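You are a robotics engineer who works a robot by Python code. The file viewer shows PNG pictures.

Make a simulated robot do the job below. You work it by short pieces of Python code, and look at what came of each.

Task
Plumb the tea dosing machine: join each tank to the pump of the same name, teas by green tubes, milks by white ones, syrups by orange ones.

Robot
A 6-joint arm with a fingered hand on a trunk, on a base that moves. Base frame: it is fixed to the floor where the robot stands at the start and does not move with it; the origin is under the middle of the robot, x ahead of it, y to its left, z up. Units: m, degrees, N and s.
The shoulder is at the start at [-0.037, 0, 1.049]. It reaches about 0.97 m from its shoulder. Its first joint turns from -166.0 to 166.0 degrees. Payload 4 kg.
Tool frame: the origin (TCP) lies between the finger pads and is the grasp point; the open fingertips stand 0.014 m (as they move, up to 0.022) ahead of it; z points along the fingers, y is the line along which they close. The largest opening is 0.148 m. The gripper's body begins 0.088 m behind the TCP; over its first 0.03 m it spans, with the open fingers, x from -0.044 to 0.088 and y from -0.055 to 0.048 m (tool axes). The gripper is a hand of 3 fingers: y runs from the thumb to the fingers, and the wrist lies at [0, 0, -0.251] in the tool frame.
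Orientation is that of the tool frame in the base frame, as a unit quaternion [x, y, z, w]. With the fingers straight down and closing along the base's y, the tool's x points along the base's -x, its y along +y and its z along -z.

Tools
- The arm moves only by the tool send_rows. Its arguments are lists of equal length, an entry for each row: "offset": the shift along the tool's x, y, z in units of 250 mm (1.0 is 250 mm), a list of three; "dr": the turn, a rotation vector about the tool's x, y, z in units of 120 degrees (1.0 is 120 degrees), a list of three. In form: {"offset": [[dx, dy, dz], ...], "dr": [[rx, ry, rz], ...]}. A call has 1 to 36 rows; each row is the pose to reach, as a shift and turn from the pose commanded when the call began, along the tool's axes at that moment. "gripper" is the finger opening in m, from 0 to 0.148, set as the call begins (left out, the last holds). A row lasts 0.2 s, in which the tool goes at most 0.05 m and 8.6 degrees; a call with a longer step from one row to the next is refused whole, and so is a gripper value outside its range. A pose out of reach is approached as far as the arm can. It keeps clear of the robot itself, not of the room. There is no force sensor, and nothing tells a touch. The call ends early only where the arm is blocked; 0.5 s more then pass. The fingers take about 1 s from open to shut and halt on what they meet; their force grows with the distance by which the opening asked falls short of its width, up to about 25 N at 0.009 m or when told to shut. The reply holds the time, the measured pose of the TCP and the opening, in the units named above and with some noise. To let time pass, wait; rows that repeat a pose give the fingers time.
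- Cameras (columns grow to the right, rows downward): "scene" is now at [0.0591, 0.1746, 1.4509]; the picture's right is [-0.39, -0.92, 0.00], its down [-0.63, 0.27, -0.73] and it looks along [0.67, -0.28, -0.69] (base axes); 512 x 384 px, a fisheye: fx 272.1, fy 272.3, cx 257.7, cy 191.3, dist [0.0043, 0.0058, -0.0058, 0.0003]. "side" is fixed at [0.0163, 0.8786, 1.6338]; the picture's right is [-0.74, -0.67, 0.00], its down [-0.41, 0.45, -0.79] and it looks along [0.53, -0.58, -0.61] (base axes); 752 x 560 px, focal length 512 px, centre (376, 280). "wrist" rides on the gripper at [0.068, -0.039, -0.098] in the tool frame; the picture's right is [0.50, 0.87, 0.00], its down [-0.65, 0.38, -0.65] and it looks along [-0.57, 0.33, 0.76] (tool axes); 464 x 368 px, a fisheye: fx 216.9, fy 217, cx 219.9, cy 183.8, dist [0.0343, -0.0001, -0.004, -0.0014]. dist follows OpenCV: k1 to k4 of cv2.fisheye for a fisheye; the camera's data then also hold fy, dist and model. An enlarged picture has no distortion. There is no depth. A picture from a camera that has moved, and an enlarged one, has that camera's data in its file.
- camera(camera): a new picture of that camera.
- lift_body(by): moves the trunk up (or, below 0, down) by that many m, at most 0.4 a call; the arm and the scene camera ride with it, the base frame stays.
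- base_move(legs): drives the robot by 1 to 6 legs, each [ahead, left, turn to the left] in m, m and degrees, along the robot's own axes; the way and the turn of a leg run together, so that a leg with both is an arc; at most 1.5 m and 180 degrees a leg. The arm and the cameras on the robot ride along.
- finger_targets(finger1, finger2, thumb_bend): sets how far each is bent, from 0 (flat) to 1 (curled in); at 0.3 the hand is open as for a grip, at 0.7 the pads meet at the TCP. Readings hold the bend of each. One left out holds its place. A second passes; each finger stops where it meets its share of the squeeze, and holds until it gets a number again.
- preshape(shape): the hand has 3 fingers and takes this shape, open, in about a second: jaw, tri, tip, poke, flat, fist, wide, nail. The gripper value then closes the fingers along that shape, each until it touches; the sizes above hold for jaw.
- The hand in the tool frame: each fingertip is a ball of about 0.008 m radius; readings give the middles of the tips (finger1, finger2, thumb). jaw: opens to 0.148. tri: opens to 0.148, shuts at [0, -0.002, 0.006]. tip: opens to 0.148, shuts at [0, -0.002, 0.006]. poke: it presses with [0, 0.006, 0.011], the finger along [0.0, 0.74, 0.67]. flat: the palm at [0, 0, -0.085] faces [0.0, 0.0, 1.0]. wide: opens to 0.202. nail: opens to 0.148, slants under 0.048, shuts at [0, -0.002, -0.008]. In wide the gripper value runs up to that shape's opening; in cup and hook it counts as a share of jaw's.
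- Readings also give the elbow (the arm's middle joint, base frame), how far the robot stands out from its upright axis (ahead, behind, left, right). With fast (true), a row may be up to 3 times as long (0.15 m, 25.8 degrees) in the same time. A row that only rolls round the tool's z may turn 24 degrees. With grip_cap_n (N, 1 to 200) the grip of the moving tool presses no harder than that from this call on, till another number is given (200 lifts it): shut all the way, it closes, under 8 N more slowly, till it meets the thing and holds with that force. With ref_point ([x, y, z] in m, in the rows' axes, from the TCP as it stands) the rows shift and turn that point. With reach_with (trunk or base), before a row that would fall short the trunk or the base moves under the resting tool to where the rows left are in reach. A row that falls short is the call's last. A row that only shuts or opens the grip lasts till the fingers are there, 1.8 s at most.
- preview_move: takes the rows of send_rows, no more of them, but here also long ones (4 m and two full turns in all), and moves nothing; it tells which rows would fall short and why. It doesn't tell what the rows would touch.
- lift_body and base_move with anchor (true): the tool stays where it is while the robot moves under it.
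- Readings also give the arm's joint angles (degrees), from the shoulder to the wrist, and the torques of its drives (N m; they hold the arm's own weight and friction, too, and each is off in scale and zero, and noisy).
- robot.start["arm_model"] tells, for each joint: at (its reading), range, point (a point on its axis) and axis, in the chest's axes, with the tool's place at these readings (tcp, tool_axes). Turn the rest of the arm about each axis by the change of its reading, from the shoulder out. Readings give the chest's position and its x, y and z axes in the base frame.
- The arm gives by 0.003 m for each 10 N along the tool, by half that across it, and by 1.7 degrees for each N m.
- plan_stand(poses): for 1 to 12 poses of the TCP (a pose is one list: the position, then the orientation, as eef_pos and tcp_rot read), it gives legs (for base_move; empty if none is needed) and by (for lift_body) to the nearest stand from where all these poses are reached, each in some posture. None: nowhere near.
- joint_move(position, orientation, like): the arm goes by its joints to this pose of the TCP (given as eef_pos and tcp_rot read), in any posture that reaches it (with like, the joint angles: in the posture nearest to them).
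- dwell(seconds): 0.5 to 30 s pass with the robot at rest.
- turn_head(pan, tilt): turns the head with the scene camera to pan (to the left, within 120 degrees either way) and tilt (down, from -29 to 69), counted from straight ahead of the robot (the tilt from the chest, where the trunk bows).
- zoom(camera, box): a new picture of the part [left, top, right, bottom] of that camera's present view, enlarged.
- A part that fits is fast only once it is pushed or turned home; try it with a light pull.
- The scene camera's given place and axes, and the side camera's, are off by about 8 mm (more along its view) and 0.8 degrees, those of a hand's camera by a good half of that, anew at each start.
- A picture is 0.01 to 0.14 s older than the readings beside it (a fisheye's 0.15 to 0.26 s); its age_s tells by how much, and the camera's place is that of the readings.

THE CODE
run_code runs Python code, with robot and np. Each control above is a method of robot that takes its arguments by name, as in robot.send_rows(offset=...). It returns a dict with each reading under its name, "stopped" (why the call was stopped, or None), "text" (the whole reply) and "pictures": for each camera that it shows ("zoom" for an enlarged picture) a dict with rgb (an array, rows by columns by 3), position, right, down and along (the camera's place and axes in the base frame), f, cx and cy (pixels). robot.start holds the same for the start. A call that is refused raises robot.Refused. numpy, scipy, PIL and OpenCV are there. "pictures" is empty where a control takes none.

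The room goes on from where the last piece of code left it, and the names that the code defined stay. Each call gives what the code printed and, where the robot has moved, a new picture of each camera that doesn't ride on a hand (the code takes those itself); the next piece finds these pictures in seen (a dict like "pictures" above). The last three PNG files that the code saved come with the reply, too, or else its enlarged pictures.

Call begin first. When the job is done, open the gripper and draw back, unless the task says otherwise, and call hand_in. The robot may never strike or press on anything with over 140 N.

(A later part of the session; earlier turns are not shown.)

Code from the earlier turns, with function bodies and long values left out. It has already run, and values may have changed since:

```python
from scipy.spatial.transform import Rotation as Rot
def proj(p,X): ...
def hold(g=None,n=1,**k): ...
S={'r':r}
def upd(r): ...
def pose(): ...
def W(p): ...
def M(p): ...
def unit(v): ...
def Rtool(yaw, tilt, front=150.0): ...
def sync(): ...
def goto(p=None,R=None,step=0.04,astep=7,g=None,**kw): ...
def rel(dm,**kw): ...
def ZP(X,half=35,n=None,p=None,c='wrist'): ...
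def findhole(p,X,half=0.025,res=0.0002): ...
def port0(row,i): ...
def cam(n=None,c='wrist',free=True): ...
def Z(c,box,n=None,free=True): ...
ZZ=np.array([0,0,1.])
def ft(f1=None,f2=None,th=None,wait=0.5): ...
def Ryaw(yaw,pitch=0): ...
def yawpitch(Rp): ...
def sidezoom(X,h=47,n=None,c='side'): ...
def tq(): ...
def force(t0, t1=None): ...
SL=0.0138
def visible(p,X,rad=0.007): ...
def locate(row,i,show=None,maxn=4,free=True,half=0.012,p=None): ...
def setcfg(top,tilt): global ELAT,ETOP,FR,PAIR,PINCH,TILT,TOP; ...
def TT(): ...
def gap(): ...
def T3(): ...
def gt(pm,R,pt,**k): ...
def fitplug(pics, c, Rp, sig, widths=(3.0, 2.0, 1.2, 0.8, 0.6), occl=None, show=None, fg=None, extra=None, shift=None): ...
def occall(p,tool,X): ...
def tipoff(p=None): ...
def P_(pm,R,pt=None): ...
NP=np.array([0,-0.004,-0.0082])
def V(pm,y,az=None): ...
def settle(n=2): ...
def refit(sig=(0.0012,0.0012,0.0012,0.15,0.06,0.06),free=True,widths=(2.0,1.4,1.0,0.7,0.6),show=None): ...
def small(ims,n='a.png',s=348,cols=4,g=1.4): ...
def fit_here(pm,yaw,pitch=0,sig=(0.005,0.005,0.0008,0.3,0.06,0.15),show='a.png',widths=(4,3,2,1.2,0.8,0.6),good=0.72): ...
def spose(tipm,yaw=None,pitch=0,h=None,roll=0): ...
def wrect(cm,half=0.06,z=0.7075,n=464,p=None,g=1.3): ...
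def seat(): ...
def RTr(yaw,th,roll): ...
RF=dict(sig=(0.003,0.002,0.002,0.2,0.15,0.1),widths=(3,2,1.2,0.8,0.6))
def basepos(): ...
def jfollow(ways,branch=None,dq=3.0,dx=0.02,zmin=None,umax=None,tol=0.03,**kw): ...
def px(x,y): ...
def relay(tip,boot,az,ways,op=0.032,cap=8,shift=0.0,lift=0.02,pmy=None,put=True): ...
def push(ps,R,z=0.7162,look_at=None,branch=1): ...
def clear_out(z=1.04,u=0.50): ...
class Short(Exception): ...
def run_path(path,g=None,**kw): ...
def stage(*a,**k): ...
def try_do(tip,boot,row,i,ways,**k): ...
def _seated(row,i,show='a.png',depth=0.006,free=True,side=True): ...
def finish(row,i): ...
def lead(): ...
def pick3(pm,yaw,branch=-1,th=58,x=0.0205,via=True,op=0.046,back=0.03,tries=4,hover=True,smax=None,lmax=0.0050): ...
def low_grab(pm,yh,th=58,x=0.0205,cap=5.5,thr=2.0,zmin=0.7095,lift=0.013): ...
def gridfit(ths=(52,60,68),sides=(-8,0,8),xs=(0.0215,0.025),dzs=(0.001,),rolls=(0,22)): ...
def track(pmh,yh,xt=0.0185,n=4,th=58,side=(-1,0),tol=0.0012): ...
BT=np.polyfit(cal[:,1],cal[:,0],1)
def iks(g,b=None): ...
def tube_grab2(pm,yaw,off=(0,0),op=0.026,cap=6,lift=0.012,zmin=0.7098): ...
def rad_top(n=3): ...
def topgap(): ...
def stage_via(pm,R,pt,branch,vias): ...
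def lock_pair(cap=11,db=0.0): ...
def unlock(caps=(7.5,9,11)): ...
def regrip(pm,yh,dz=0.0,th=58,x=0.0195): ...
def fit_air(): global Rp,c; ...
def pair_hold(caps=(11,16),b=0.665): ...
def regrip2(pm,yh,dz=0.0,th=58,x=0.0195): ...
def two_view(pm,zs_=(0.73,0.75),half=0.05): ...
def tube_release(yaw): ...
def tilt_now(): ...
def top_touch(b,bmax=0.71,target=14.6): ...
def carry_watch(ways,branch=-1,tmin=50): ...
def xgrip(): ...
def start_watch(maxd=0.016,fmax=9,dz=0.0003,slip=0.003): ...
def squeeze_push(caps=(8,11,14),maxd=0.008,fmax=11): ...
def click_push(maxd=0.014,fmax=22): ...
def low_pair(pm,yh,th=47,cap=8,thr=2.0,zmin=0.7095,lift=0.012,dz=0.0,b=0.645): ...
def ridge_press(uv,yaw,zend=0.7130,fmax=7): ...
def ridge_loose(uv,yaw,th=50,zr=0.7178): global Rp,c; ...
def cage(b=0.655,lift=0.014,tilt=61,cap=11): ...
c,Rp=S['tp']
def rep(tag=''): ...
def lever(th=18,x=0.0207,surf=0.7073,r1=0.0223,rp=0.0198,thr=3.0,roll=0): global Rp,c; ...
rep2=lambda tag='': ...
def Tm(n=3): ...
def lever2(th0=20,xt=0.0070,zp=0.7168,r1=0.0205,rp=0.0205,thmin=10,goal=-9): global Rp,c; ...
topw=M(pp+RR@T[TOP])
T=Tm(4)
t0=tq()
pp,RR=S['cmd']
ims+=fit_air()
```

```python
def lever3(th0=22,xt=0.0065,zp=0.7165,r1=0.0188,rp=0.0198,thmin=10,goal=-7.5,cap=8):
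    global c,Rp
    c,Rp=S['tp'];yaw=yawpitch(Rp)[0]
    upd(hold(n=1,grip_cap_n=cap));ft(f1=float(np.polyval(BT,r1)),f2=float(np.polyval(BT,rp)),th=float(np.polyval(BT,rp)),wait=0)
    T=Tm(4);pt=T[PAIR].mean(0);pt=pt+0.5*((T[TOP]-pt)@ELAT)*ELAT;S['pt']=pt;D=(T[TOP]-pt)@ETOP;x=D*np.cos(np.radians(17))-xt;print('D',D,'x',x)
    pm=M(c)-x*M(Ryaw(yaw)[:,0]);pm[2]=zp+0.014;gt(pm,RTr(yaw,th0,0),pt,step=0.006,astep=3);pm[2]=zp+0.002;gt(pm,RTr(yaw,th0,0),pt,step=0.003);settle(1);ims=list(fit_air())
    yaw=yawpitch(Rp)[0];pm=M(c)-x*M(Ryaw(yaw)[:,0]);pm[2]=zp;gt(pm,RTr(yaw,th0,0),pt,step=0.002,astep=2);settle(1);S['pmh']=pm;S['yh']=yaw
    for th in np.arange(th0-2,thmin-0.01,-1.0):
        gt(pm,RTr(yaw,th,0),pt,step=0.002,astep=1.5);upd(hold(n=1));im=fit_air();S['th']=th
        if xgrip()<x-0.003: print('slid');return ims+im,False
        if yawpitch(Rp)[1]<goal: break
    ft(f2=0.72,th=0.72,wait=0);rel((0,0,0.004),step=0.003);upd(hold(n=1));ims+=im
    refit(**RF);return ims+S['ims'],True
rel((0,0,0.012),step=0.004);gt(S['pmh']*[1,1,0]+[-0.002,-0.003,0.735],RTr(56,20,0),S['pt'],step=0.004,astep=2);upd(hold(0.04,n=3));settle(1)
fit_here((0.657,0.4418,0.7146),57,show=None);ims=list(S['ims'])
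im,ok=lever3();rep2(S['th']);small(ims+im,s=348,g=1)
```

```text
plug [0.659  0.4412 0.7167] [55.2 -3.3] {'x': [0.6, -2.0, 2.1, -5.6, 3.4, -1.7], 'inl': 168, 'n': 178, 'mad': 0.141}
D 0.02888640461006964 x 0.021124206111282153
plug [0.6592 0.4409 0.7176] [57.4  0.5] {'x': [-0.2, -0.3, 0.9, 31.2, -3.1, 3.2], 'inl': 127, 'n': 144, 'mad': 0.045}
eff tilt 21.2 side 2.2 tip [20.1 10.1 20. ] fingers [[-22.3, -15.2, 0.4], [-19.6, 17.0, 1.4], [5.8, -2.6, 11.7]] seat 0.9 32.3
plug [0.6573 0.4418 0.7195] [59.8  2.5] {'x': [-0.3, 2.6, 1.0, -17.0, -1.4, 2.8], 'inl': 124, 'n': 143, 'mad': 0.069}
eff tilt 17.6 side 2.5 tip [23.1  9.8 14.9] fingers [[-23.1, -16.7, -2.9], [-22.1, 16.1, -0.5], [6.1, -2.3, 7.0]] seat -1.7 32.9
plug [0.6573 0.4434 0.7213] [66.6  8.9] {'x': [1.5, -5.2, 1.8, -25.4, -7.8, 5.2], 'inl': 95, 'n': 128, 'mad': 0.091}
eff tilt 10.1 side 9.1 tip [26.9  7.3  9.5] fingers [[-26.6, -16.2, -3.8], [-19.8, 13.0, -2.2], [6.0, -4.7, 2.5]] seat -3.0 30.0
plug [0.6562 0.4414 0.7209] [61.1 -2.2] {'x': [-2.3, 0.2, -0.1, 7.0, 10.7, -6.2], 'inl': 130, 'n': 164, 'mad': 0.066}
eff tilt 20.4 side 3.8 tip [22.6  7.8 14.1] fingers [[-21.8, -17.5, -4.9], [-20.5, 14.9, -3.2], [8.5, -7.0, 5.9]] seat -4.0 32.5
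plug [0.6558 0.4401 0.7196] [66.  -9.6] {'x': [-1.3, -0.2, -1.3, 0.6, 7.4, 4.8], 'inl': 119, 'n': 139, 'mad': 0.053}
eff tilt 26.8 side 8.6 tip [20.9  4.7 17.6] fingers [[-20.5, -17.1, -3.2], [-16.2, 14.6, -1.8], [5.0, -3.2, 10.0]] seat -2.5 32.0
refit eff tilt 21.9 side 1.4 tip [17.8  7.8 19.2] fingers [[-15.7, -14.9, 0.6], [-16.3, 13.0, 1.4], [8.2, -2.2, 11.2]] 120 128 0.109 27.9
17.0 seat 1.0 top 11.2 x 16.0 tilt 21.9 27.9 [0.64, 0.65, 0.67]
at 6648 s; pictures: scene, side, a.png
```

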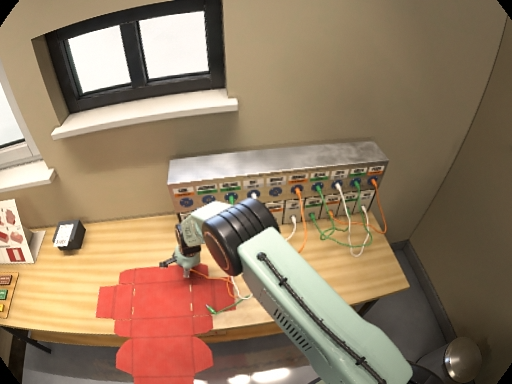

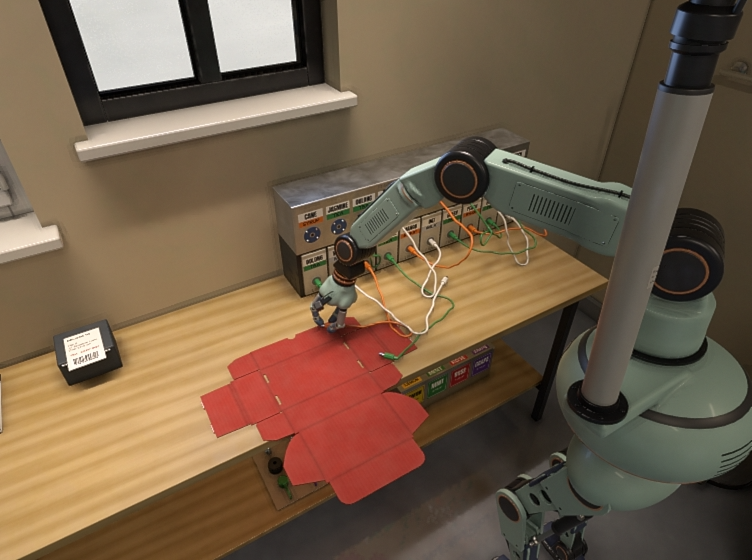

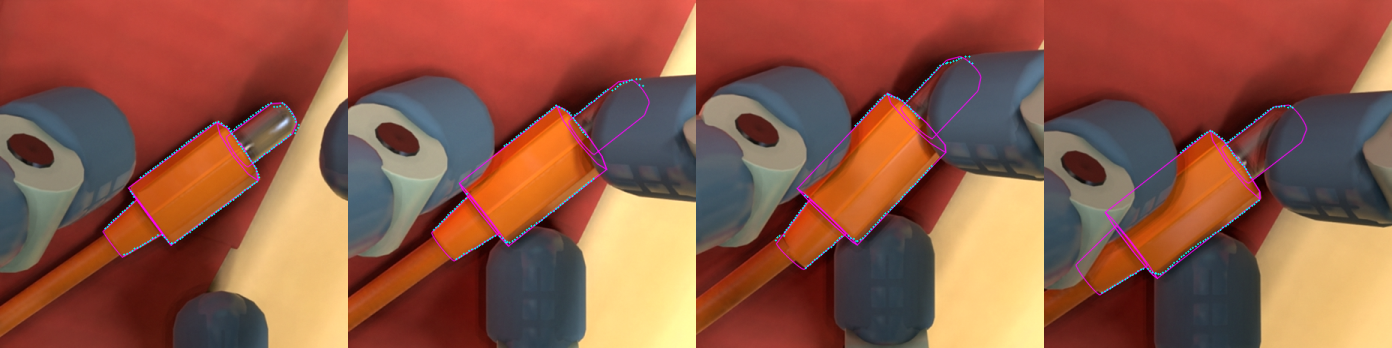

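```python
refit(**RF);rep2()
pp,RR=pose();c=pp+RR@S['h'][0];Rp=RR@S['h'][1];print(M(c),yawpitch(Rp))
pt=Tm(3)[PAIR].mean(0);S['pt']=pt;yh=45;x=xgrip()
pm=np.array([0.6835,0.462,0])-x*M(Ryaw(yh)[:,0]);pm[2]=0.722;gt(pm,RTr(yh,17,0),pt,step=0.004,astep=2.5);settle(1);t0=S['t0']=tq();log=[]
for z in np.arange(0.719,0.7145,-0.0008):
    pm[2]=z;gt(pm,RTr(yh,17,0),pt);upd(hold(n=1));F=force(t0);log.append((round(float(z),4),round(float(F[2]),1)))
    if F[2]>1.8: break
print(log);refit(**RF);rep2();ims=list(S['ims'])
for th in (15,13,11,9):
    gt(pm,RTr(yh,th,0),pt,step=0.002,astep=2);upd(hold(n=2));F=force(t0);refit(**RF);rep2((th,F.round(1)));ims+=S['ims'];S['th']=th
    if seat()<-0.002 or xgrip()<0.0135 or F[2]>10: break
rel((0,0,0.005),step=0.003);upd(hold(n=1));refit(**RF);rep2();small(ims+S['ims'],s=348,g=1);S['pmh']=pm;S['yh']=yh
```

```text
refit eff tilt 21.4 side 1.7 tip [17.7  7.9 19.6] fingers [[-15.9, -14.6, 1.2], [-16.3, 13.3, 2.0], [8.2, -2.0, 11.7]] 121 128 0.12 27.9
 seat 1.6 top 11.7 x 16.1 tilt 21.4 27.9 [0.64, 0.65, 0.67]
[0.6644 0.4506 0.7172] (np.float64(58.887610896701695), np.float64(-4.09404691693025))
[(0.719, 0.0), (0.7182, 0.4), (0.7174, 2.4)]
refit eff tilt 21.0 side 2.1 tip [17.6  8.  19.7] fingers [[-16.1, -14.3, 1.5], [-16.3, 13.7, 2.3], [9.2, -2.0, 13.4]] 113 139 0.114 27.9
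 seat 1.9 top 13.4 x 16.2 tilt 21.0 27.9 [0.64, 0.65, 0.67]
refit eff tilt 21.7 side 1.8 tip [16.8  8.7 20.9] fingers [[-15.6, -14.6, 2.3], [-15.4, 13.6, 2.5], [8.8, 0.5, 12.6]] 93 123 0.121 28.2
(15, array([0.1, 0.2, 3.6])) seat 2.4 top 12.6 x 15.5 tilt 21.7 28.2 [0.64, 0.65, 0.69]
refit eff tilt 18.4 side 5.7 tip [17.9  7.6 19.1] fingers [[-15.7, -13.9, 2.2], [-13.0, 13.1, 1.1], [9.8, -1.0, 12.8]] 96 129 0.104 27.1
(13, array([1.2, 0.5, 2.9])) seat 1.7 top 12.8 x 14.3 tilt 18.4 27.1 [0.64, 0.65, 0.69]
refit eff tilt 13.2 side 8.5 tip [19.1  6.7 16.5] fingers [[-17.0, -13.4, 1.9], [-12.2, 13.0, 1.0], [10.8, -2.3, 10.4]] 93 113 0.104 26.8
(11, array([1.4, 0.9, 2.8])) seat 1.4 top 10.4 x 14.6 tilt 13.2 26.8 [0.64, 0.65, 0.69]
refit eff tilt 12.9 side 8.9 tip [19.   6.6 16.3] fingers [[-16.9, -13.3, 2.0], [-12.0, 13.1, 1.0], [11.0, -2.4, 10.3]] 92 112 0.08 26.8
(9, array([2.5, 1.7, 3.7])) seat 1.5 top 10.3 x 14.5 tilt 12.9 26.8 [0.64, 0.65, 0.69]
refit eff tilt 11.9 side 9.2 tip [19.2  6.6 16.6] fingers [[-17.3, -13.2, 2.6], [-12.2, 13.1, 1.7], [6.6, -1.9, 10.4]] 79 104 0.101 26.8
 seat 2.2 top 10.4 x 14.7 tilt 11.9 26.8 [0.66, 0.65, 0.69]
at 6658 s; pictures: scene, side, a.png
```

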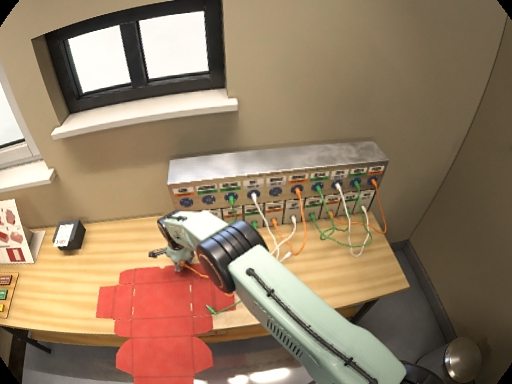

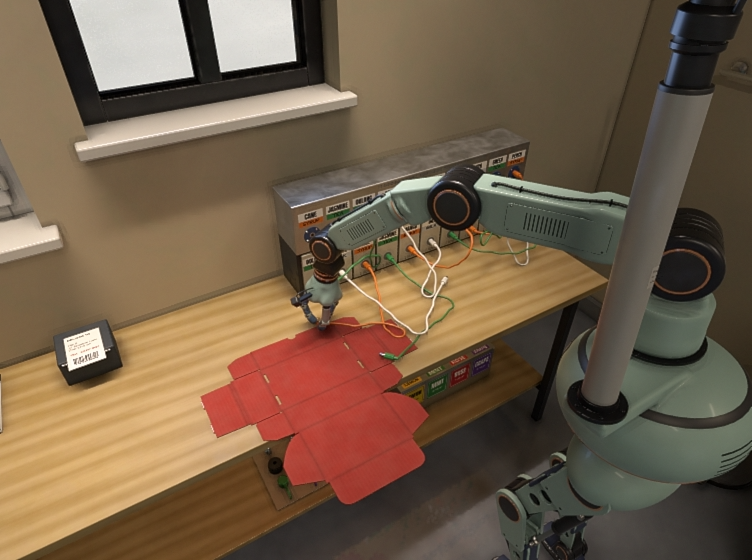

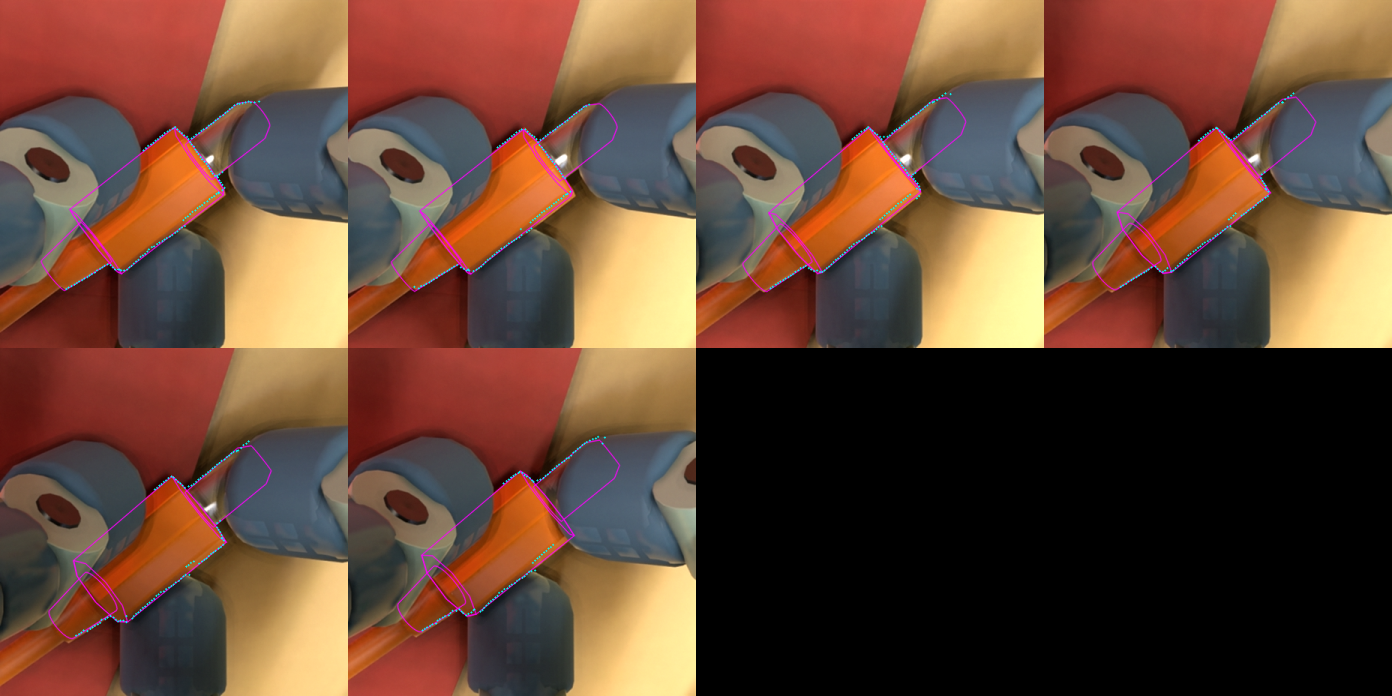

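```python
rel((0,0,-0.004),step=0.002);upd(hold(0.03,n=3,grip_cap_n=8));rel((0,0,0.03),step=0.008);upd(hold(0.045,n=1));rel((-0.02,0,0.05),step=0.015)
print(S['off'],S.get('goff'))
```

```text
[-0.0003  0.0005  0.0008] [0. 0. 0.]
at 6664 s; pictures: scene, side
```

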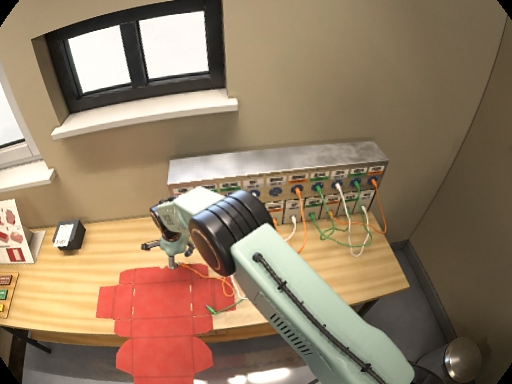

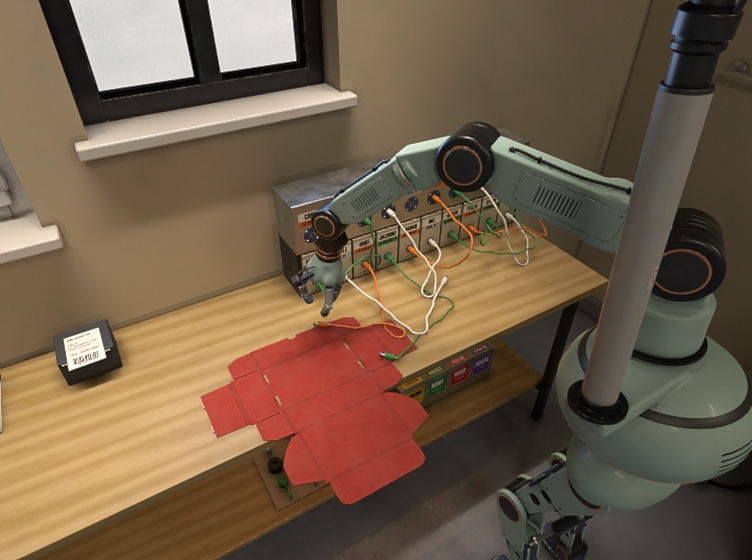

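```python
for az in (180,120,60,0,240,300):
    print('az',az,'pick',iks(V((0.65,0.425,0.71),50,az)))
    for t in (0,10,20): print('    t',t,iks(P_((0.762,0.403,0.9044),Rtool(0,t,az),NP)))
print(S['r']['joint angles'],M(pose()[0]))
print([ (j['range']) for j in robot.start['arm_model']['joints']] if 'joints' in robot.start['arm_model'] else robot.start['arm_model'])
```

```text
az 180 pick [[-32, 83, 0, 42, -3, 51, -106]]
    t 0 []
    t 10 [[-28, 76, 0, 23, -7, 68, -60]]
    t 20 [[-29, 64, 0, 50, -17, 45, -51]]
az 120 pick [[-31, 84, 0, 40, -3, 52, -47]]
    t 0 []
    t 10 [[-28, 78, 0, 19, -7, 70, -1]]
    t 20 [[-29, 64, 0, 49, -17, 46, 8]]
az 60 pick [[-31, 84, 0, 39, -3, 53, 13]]
    t 0 []
    t 10 [[-27, 76, 0, 22, -7, 68, 59]]
    t 20 [[-29, 64, 0, 50, -17, 45, 68]]
az 0 pick [[-31, 84, 0, 41, -3, 52, 73]]
    t 0 []
    t 10 [[-27, 74, 0, 28, -7, 65, 120]]
    t 20 [[-29, 63, 0, 52, -17, 44, 129]]
az 240 pick [[-31, 82, 0, 44, -3, 50, -167]]
    t 0 []
    t 10 [[-28, 73, 0, 29, -8, 65, -120]]
    t 20 [[-29, 63, 0, 52, -17, 44, -111]]
az 300 pick [[-31, 82, 0, 43, -3, 50, 133]]
    t 0 []
    t 10 []
    t 20 []
[-32.7, 66.0, 0.0, 61.0, -1.0, 39.8, 48.0] [0.6562 0.455  0.8063]
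{'at': [40.48, -9.55, 0.0, 102.52, 6.8, 79.21, -131.3], 'range': [[-164.0, 164.0], [-84.0, 118.0], [0.0, 0.0], [2.0, 147.0], [-164.0, 164.0], [-115.0, 115.0], [-172.0, 172.0]], 'point': [[0.03, 0.0, -0.1675], [0.03, 0.0, 0.0], [0.0158, 0.0121, 0.1108], [0.0113, 0.016, 0.3755], [0.0968, -0.057, 0.4078], [0.2753, -0.2093, 0.3956], [0.2878, -0.2093, 0.3267]], 'axis': [[0.0, 0.0, -1.0], [0.6492, 0.7607, 0.0], [0.0, 0.0, 0.0], [0.6492, 0.7607, 0.0], [0.7596, -0.6483, -0.0517], [0.6493, 0.7513, 0.1183], [0.1793, -0.0001, -0.9838]], 'slides': [False, False, False, False, False, False, False], 'tcp': [0.3203, -0.2094, 0.149], 'tool_axes': [[-0.9838, -0.0001, -0.1793], [0.0, 1.0, -0.0001], [0.1793, -0.0001, -0.9838]]}
at 6664 s; pictures: none, as the robot has not moved
```

```python
S['az']=180;upd(robot.preshape(shape='nail'));upd(hold(0.04,n=1))
jfollow([V((0.63,0.44,0.86),50),V((0.645,0.42,0.765),50)],1,dq=3,dx=0.02);settle(2)
fit_here((0.675,0.452,0.7146),50,show=None);c,Rp=S['tp']
small(S['ims']+[wrect(M(c-0.04*Rp[:,0]),0.06,0.7125,p=cam()),cam()['rgb']],s=464,g=1)
```

```text
plug [0.6734 0.4512 0.7142] [53.2 -2.2] {'x': [-1.7, 0.7, -0.4, -3.8, 2.1, 3.2], 'inl': 84, 'n': 91, 'mad': 0.068}
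at 6677 s; pictures: scene, side, a.png
```

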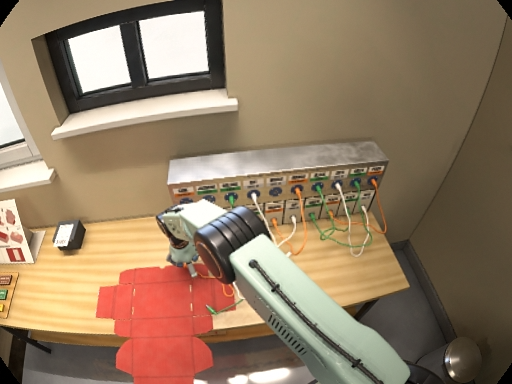

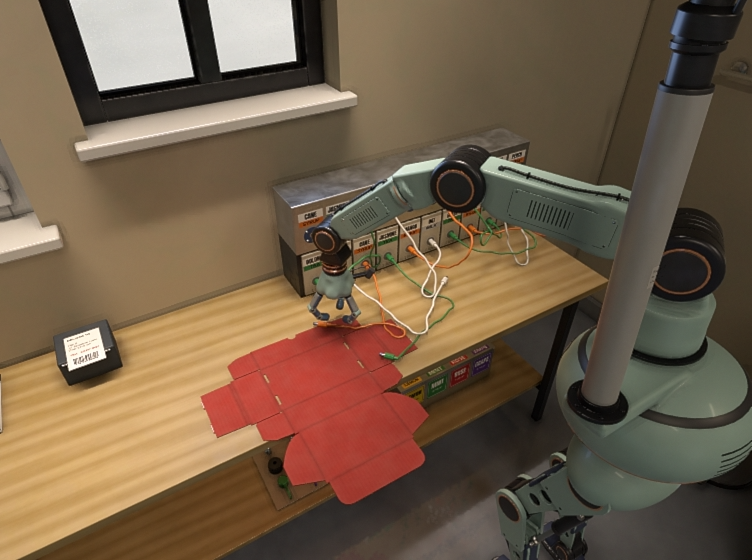

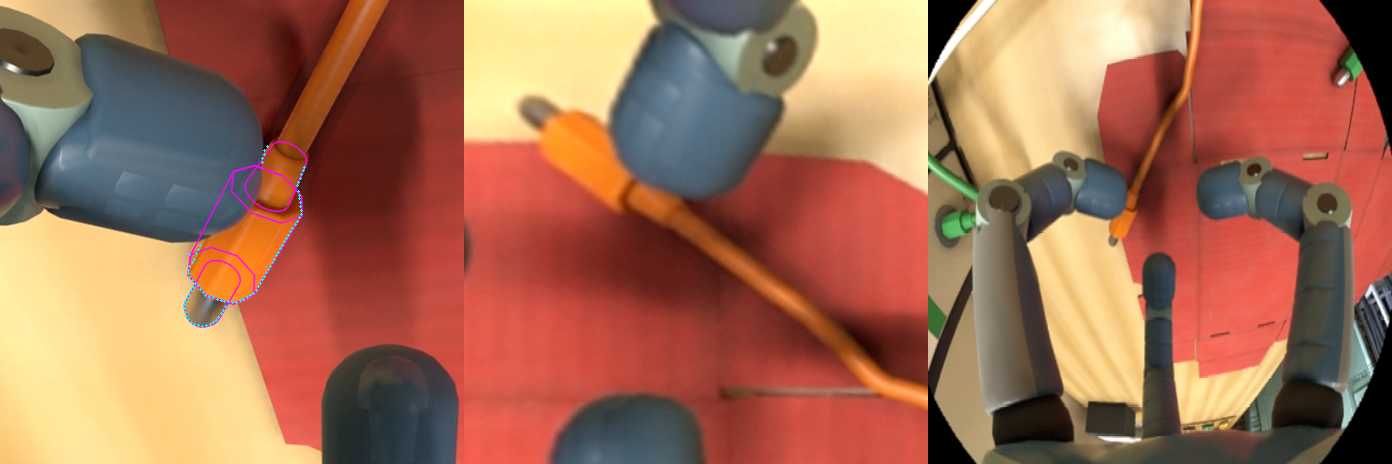

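```python
yaw=yawpitch(Rp)[0];pm=M(c)-0.047*M(Ryaw(yaw)[:,0]);print(pm,yaw)
w=tube_grab2(pm,yaw,op=0.026,cap=8,lift=0.015,zmin=0.7115);print(T3())
p=cam();pp,RR=p['tool'];z=ZP(pp+RR@(NP+[-0.035,0,0]),56,None,p);sd=sidezoom(pp+RR@(NP+[-0.025,0,0]),24)
small([S['ims'][0],z['rgb'],sd['rgb']],s=464,g=1.2)
```

```text
[0.6536 0.4248 0.7137] 53.165011995052744
[(0.716, 0.2), (0.7152, 1.7)] width 0.004 0.0032
[[-2.7, -8.9, -7.2], [-5.5, 10.6, -6.3], [11.5, 0.1, -6.8]]
at 6687 s; pictures: scene, side, a.png
```

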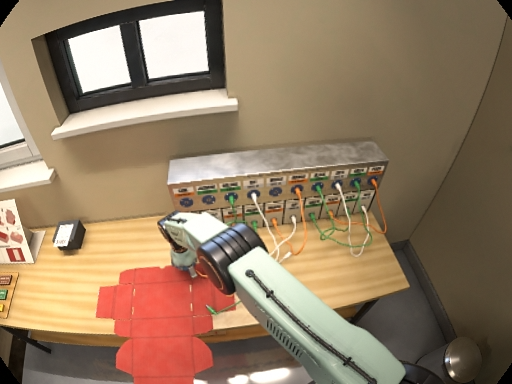

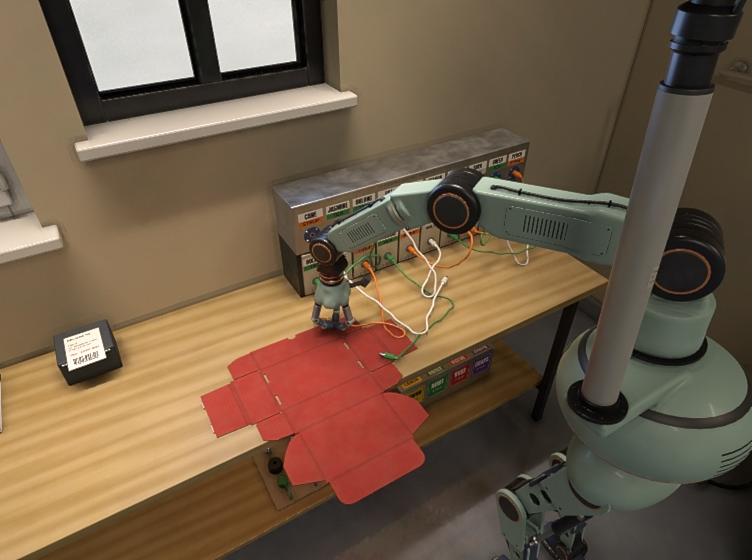

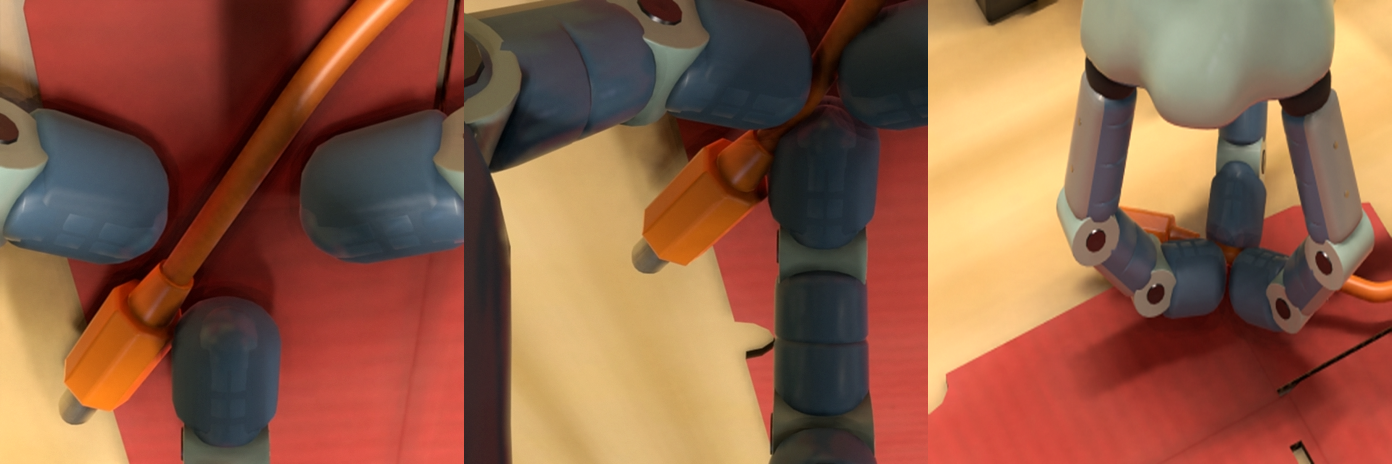

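```python
def ndesc(h=None):
    ct,Rt=h or S['h'];a=Rt[:,0];return 'az %.1f droop %.1f boot end %s tip %s'%(np.degrees(np.arctan2(a[1],a[0]))%360,np.degrees(np.arcsin(a[2])),np.round((ct-0.0337*a)*1e3,1),np.round((ct+SL*a)*1e3,1))
def nguess(az,dr,e=(-0.0135,-0.004,-0.008)):
    a=np.array([np.cos(np.radians(az))*np.cos(np.radians(dr)),np.sin(np.radians(az))*np.cos(np.radians(dr)),np.sin(np.radians(dr))]);l=unit(np.cross(-ZZ,a));return np.array(e)+0.0337*a,np.c_[a,l,np.cross(a,l)]
def nfit(gs=None,sig=(0.004,0.003,0.003,0.3,0.2,0.2),half=40):
    gs=gs or [S['h']];p=cam();pp,RR=p['tool'];z=ZP(pp+RR@(gs[0][0]-0.009*gs[0][1][:,0]),half,None,p);pp,RR=z['tool'];best=None
    for ct,Rt in gs:
        m=occall(z,z['tool'],pp+RR@(ct-0.012*Rt[:,0]))
        for rl in(0,22):
            o=fitplug([z],pp+RR@ct,RR@Rt@Rot.from_euler('x',rl,degrees=True).as_matrix(),sig,occl=[m],widths=(4,3,2,1.2,0.8,0.6,0.6))
            if best is None or o[2]['inl']-20*o[2]['mad']>best[0][2]['inl']-20*best[0][2]['mad']: best=(o,S['ims'])
    (c,Rp,info),S['ims']=best;S['h']=(RR.T@(c-pp),RR.T@Rp);S['z']=z;S['p']=p;S['info']=info
    print(ndesc(),info['inl'],info['n'],info['mad'],'| world',np.round(yawpitch(Rp),1),S['r']['width']);return S['ims']
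ims=list(nfit([nguess(a,d) for a in(185,200) for d in(0,15)]))
goto(*V((0.645,0.42,0.76),48),step=0.008);settle(1);ims+=nfit();pp,RR=pose();ims.append(sidezoom(pp+RR@(NP+[-0.025,0,0]),30)['rgb']);small(ims,s=464,g=1.2)
```

```text
az 186.0 droop 2.6 boot end [-13.9  -3.3  -5.2] tip [-61.1  -8.2  -3.1] 146 159 0.064 | world [47.1 -2.5] 0.0032
az 185.6 droop 2.9 boot end [-16.3  -2.6  -3.2] tip [-63.5  -7.2  -0.8] 139 156 0.098 | world [42.5 -2.8] 0.0032
at 6688 s; pictures: scene, side, a.png
```

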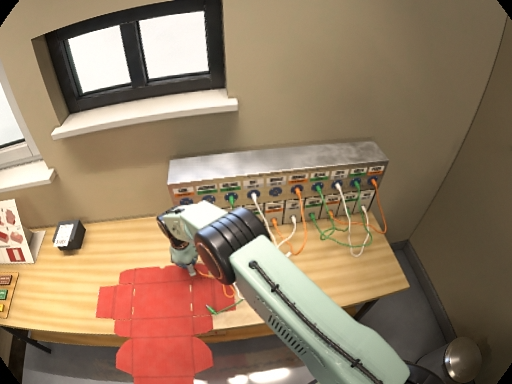

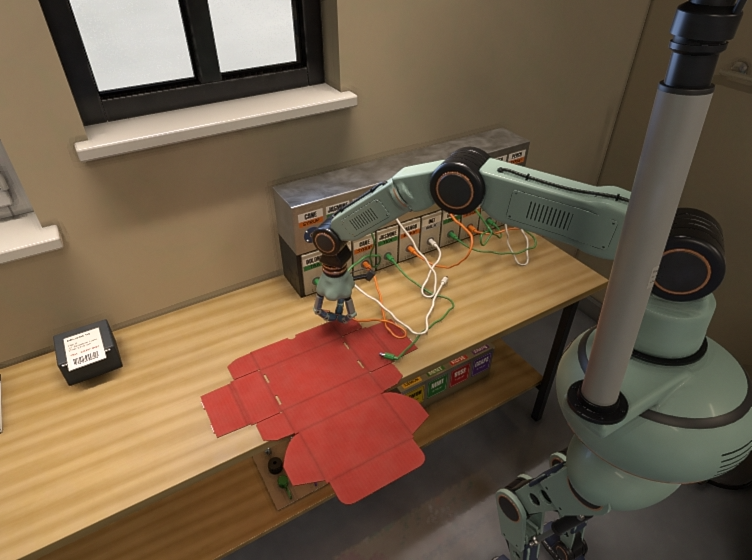

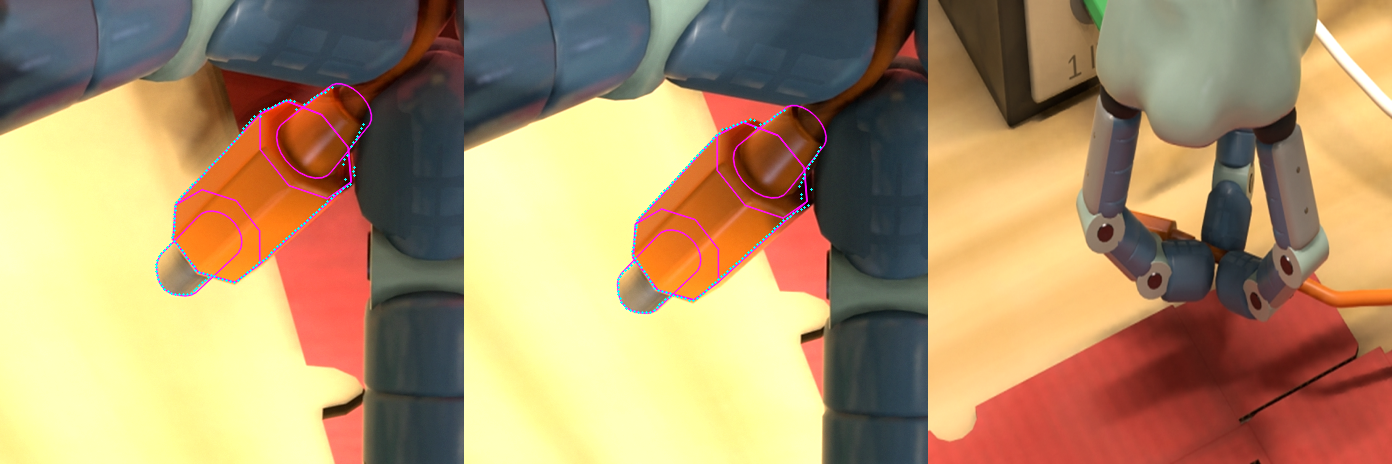

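```python
def drive_a(u,v):
    x,y,h=S['r']['robot x, y, heading'];d=W([u,v,0])[:2]-[x,y];a=np.radians(h)
    r=upd(robot.base_move(legs=[[float(d[0]*np.cos(a)+d[1]*np.sin(a)),float(-d[0]*np.sin(a)+d[1]*np.cos(a)),0.0]],anchor=True))
    if r.get('stopped'): print(r['text'])
    upd(hold(n=2));sync();S['rs']=S['cmd'][0].copy();print('base',basepos(),M(pose()[0]))
goto(*V((0.635,0.42,0.79),40),step=0.01,astep=3)
drive_a(0.104,0.17);ims=list(nfit())
for t in (0,3,8): print(t,iks(P_((0.757,0.403,0.9044),Rtool(6,t,180),NP)))
small(ims)
```

```text
base (array([0.0991, 0.1692]), -16.8) [0.6322 0.4229 0.7833]
az 182.8 droop 1.6 boot end [-17.3  -2.2  -3. ] tip [-64.8  -4.5  -1.7] 119 152 0.128 | world [37.2 -1.7] 0.0031
0 [[-20, 69, 0, 36, -2, 70, -76]]
3 [[-20, 65, 0, 44, -3, 63, -75]]
8 [[-20, 61, 0, 54, -5, 53, -73]]
at 6693 s; pictures: scene, side, a.png
```

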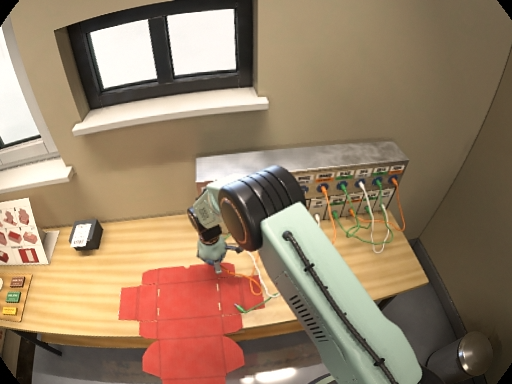

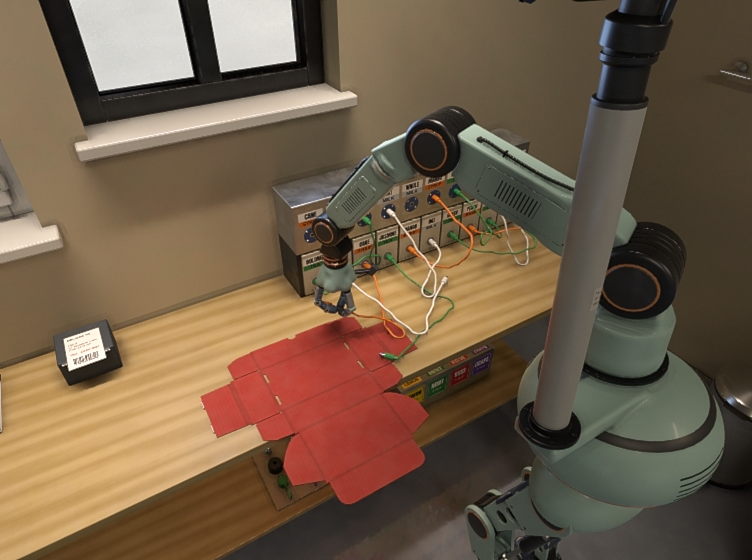

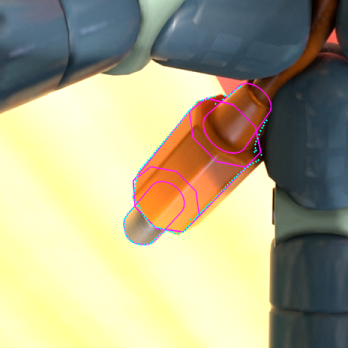

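```python
def nfit(gs=None,sig=(0.004,0.003,0.003,0.3,0.2,0.2),half=40,ez=None,side=False):
    gs=gs or [S['h']];p=cam();pp,RR=p['tool'];z=ZP(pp+RR@(gs[0][0]-0.009*gs[0][1][:,0]),half,None,p);pp,RR=z['tool'];best=None;ez=S.get('ez',-0.0055) if ez is None else ez
    def ex(c,Rp): return [((RR.T@(c-0.0337*Rp[:,0]-pp))[2]-ez)/0.0005]
    for ct,Rt in gs:
        m=occall(z,z['tool'],pp+RR@(ct-0.012*Rt[:,0]))
        for rl in(0,15,30):
            o=fitplug([z],pp+RR@ct,RR@Rt@Rot.from_euler('x',rl,degrees=True).as_matrix(),sig,occl=[m],widths=(4,3,2,1.2,0.8,0.6,0.6),extra=ex)
            if best is None or o[2]['inl']-40*o[2]['mad']>best[0][2]['inl']-40*best[0][2]['mad']: best=(o,S['ims'])
    (c,Rp,info),S['ims']=best;S['h']=(RR.T@(c-pp),RR.T@Rp);S['z']=z;S['p']=p;S['info']=info
    print(ndesc(),info['inl'],info['n'],info['mad'],'| world',np.round(yawpitch(Rp),1),S['r']['width']);return S['ims']
ims=[]
for w in [(0.64,0.415,0.85,25),(0.665,0.405,0.895,10),(0.70,0.403,0.908,3)]:
    jfollow([V(w[:3],w[3])],1,dq=2.2,dx=0.014);settle(1);ims+=nfit()
locate(0 and 'T' or 'P',0,None,p=S['p'],maxn=2);print(tipoff()*1e3)
small(ims+[S['p']['rgb'],sidezoom(W((0.76,0.40,0.90)),40)['rgb']],s=400,g=1)
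```

```text
az 183.3 droop 1.8 boot end [-13.7  -2.8  -6.1] tip [-61.1  -5.6  -4.6] 151 154 0.07 | world [21.8 -1.9] 0.003
az 183.8 droop 1.3 boot end [-13.5  -2.8  -6.1] tip [-60.9  -5.9  -5.1] 152 156 0.079 | world [ 6.1 -1.3] 0.003
az 183.5 droop 1.4 boot end [-14.1  -2.8  -5.7] tip [-61.5  -5.7  -4.6] 134 155 0.064 | world [-0.6 -1.4] 0.003
sockets [] off [0. 0. 0.] res None
[-44.0987   1.31    -0.4109]
at 6698 s; pictures: scene, side, a.png
```

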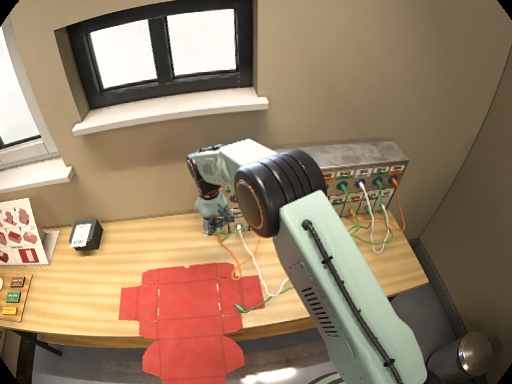

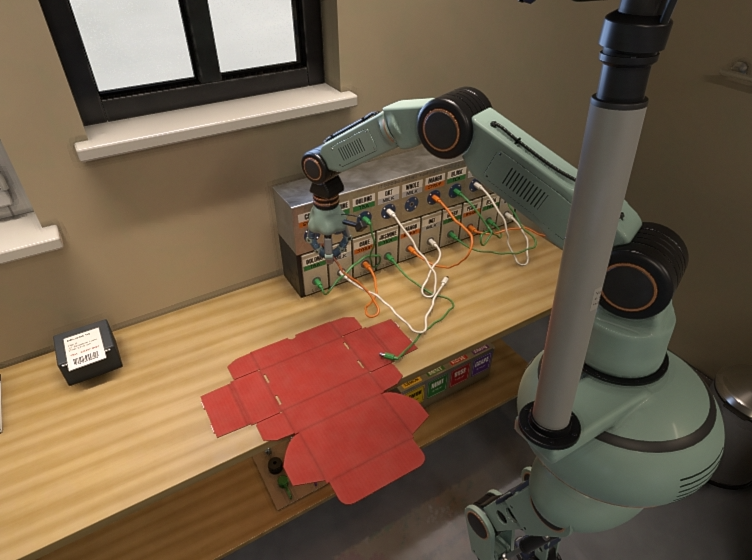

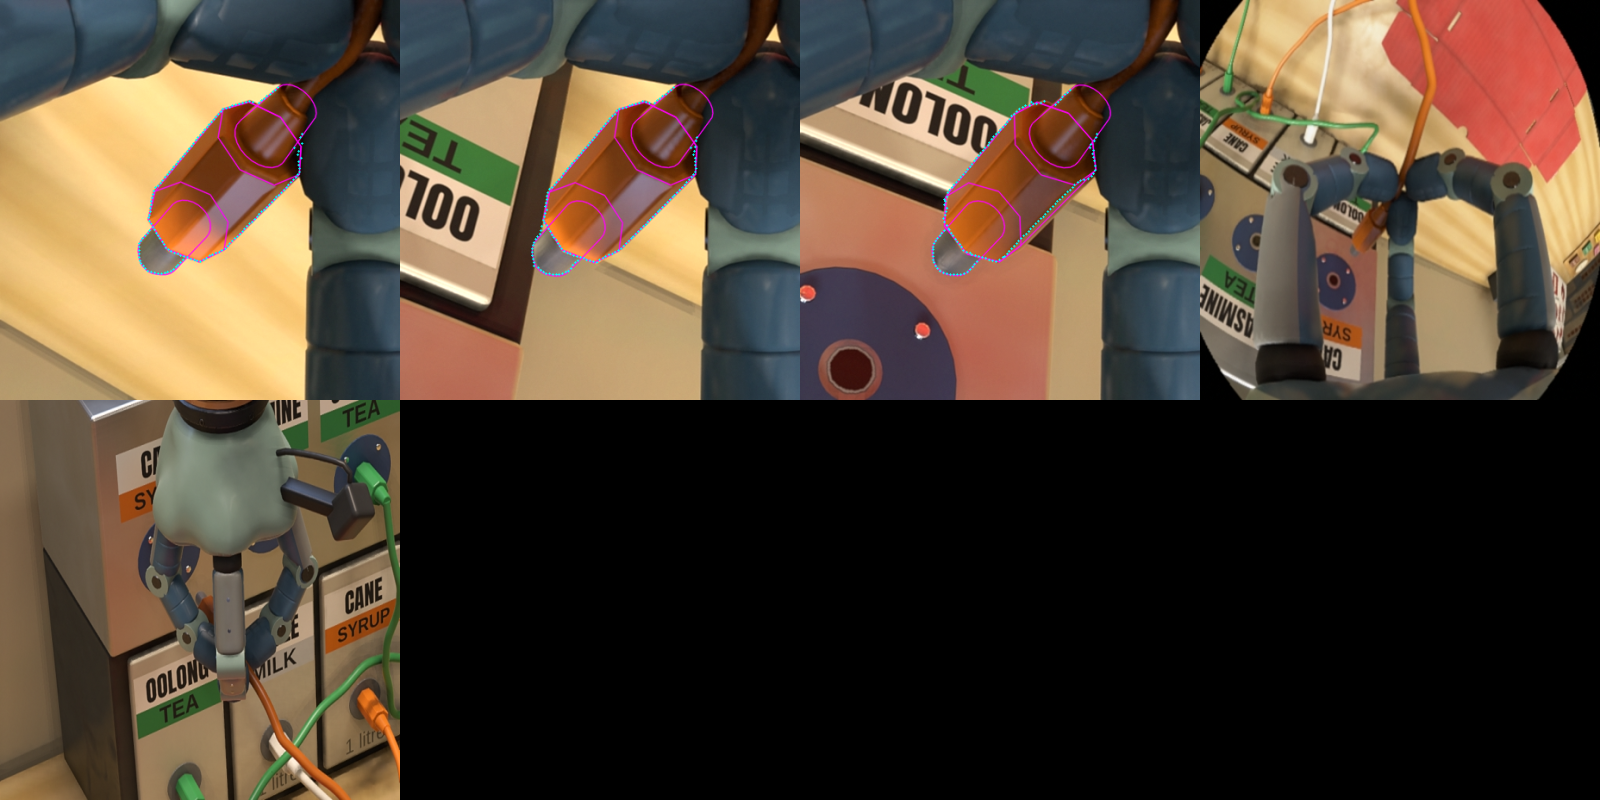

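```python
p=cam();ims=[]
for j in (0,1):
    X=W(port0('P',j));uv=proj(p,X);print(uv,visible(p,X));z=Z('wrist',[uv[0]-39,uv[1]-31,uv[0]+39,uv[1]+31],free=True)
    Y,sc,rad,rms,im=findhole(z,X,0.016);print(j,(M(Y)-port0('P',j))*1e3,sc,rad,rms);ims+=[im,z['rgb']]
small(ims)
```

```text
[154.6918 257.3286] False
0 [-0.      0.4619  0.311 ] 0.88661927 0.004464673461937817 7.198520856699025e-05
[ 66.3651 221.0547] False
1 [-0.     -0.0882  0.5673] 0.7041551 0.004246986770037727 0.00042551830567450193
at 6698 s; pictures: a.png
```

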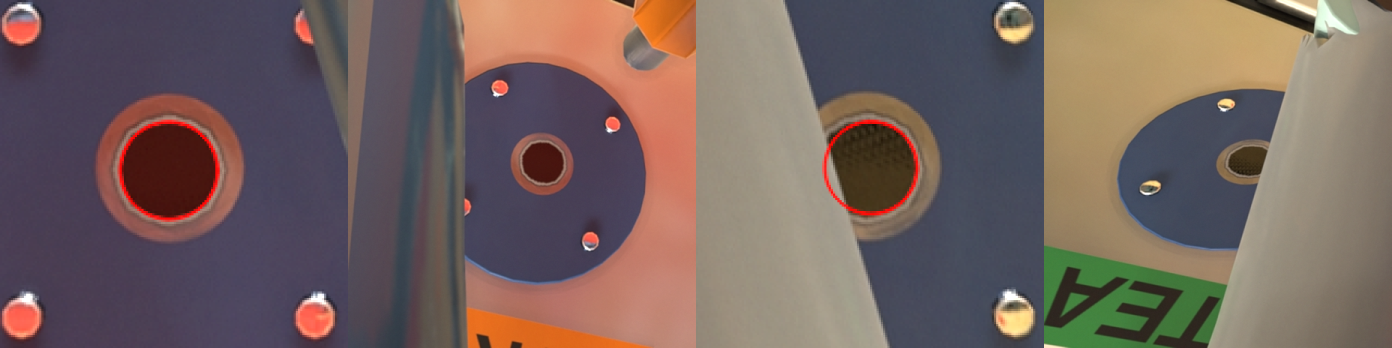

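```python
def nloc(row,i):
    p=S['p'];X=W(port0(row,i));uv=proj(p,X);z=Z('wrist',[uv[0]-39,uv[1]-31,uv[0]+39,uv[1]+31],free=True)
    Y,sc,rad,rms,im=findhole(z,X,0.016);ok=sc>0.4 and rms<0.00025 and 0.0041<rad<0.005;print('socket',((M(Y)-port0(row,i))*1e3).round(1),round(float(sc),2),round(rad*1e3,2),round(rms*1e3,2),ok)
    if ok: S['noff']=M(Y)-port0(row,i)
    pp,RR=z['tool'];S['sock_t']=RR.T@(W(port0(row,i)+S.get('noff',0))-pp);print('tipoff',(tipoff()*1e3).round(1));return im
def nalign(d,dv=0,dz=0,rot=True,**k):
    pp,RR=S['p']['tool'];Xs=M(pp+RR@S['sock_t']);ct,Rt=S['h'];tip=ct+SL*Rt[:,0]
    p2,R2=spose(Xs+[-d,dv,dz])
    if not rot: R2=RR;p2=W(Xs+[-d,dv,dz])-RR@tip
    pc,Rc=S['cmd'];Rn=R2@RR.T@Rc;tipc=pc+Rc@tip+(p2+R2@tip)-(pp+RR@tip)
    return goto(tipc-Rn@tip,Rn,**{**dict(step=0.006,astep=2),**k})
nfit();nloc('P',0);nalign(0.016);settle(2);ims=list(nfit());ims.append(nloc('P',0));nalign(0.006);settle(2);ims+=nfit();ims.append(nloc('P',0))
small(ims+[sidezoom(W((0.785,0.403,0.91)),24)['rgb']],s=400,g=1)
```

```text
az 183.5 droop 1.1 boot end [-14.3  -3.   -5.3] tip [-61.7  -5.8  -4.4] 122 157 0.127 | world [-0.5 -1.1] 0.003
socket [-0.   0.5  0.3] 0.88 4.46 0.08 True
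tipoff [-44.    0.8  -0.9]
az 184.1 droop 0.8 boot end [-14.3  -2.7  -5.3] tip [-61.7  -6.2  -4.7] 130 156 0.115 | world [-1.1  0.2] 0.003
socket [-0.   0.7 -0.2] 0.83 4.46 0.08 True
tipoff [-15.8  -0.7   0.7]
az 184.9 droop -0.8 boot end [-14.   -2.7  -5.7] tip [-61.4  -6.7  -6.3] 153 160 0.091 | world [-1.   1.7] 0.0037
socket [-0.   1.  -0.1] 0.66 4.52 0.46 False
tipoff [-6.6 -0.2  2.1]
at 6701 s; pictures: scene, side, a.png
```

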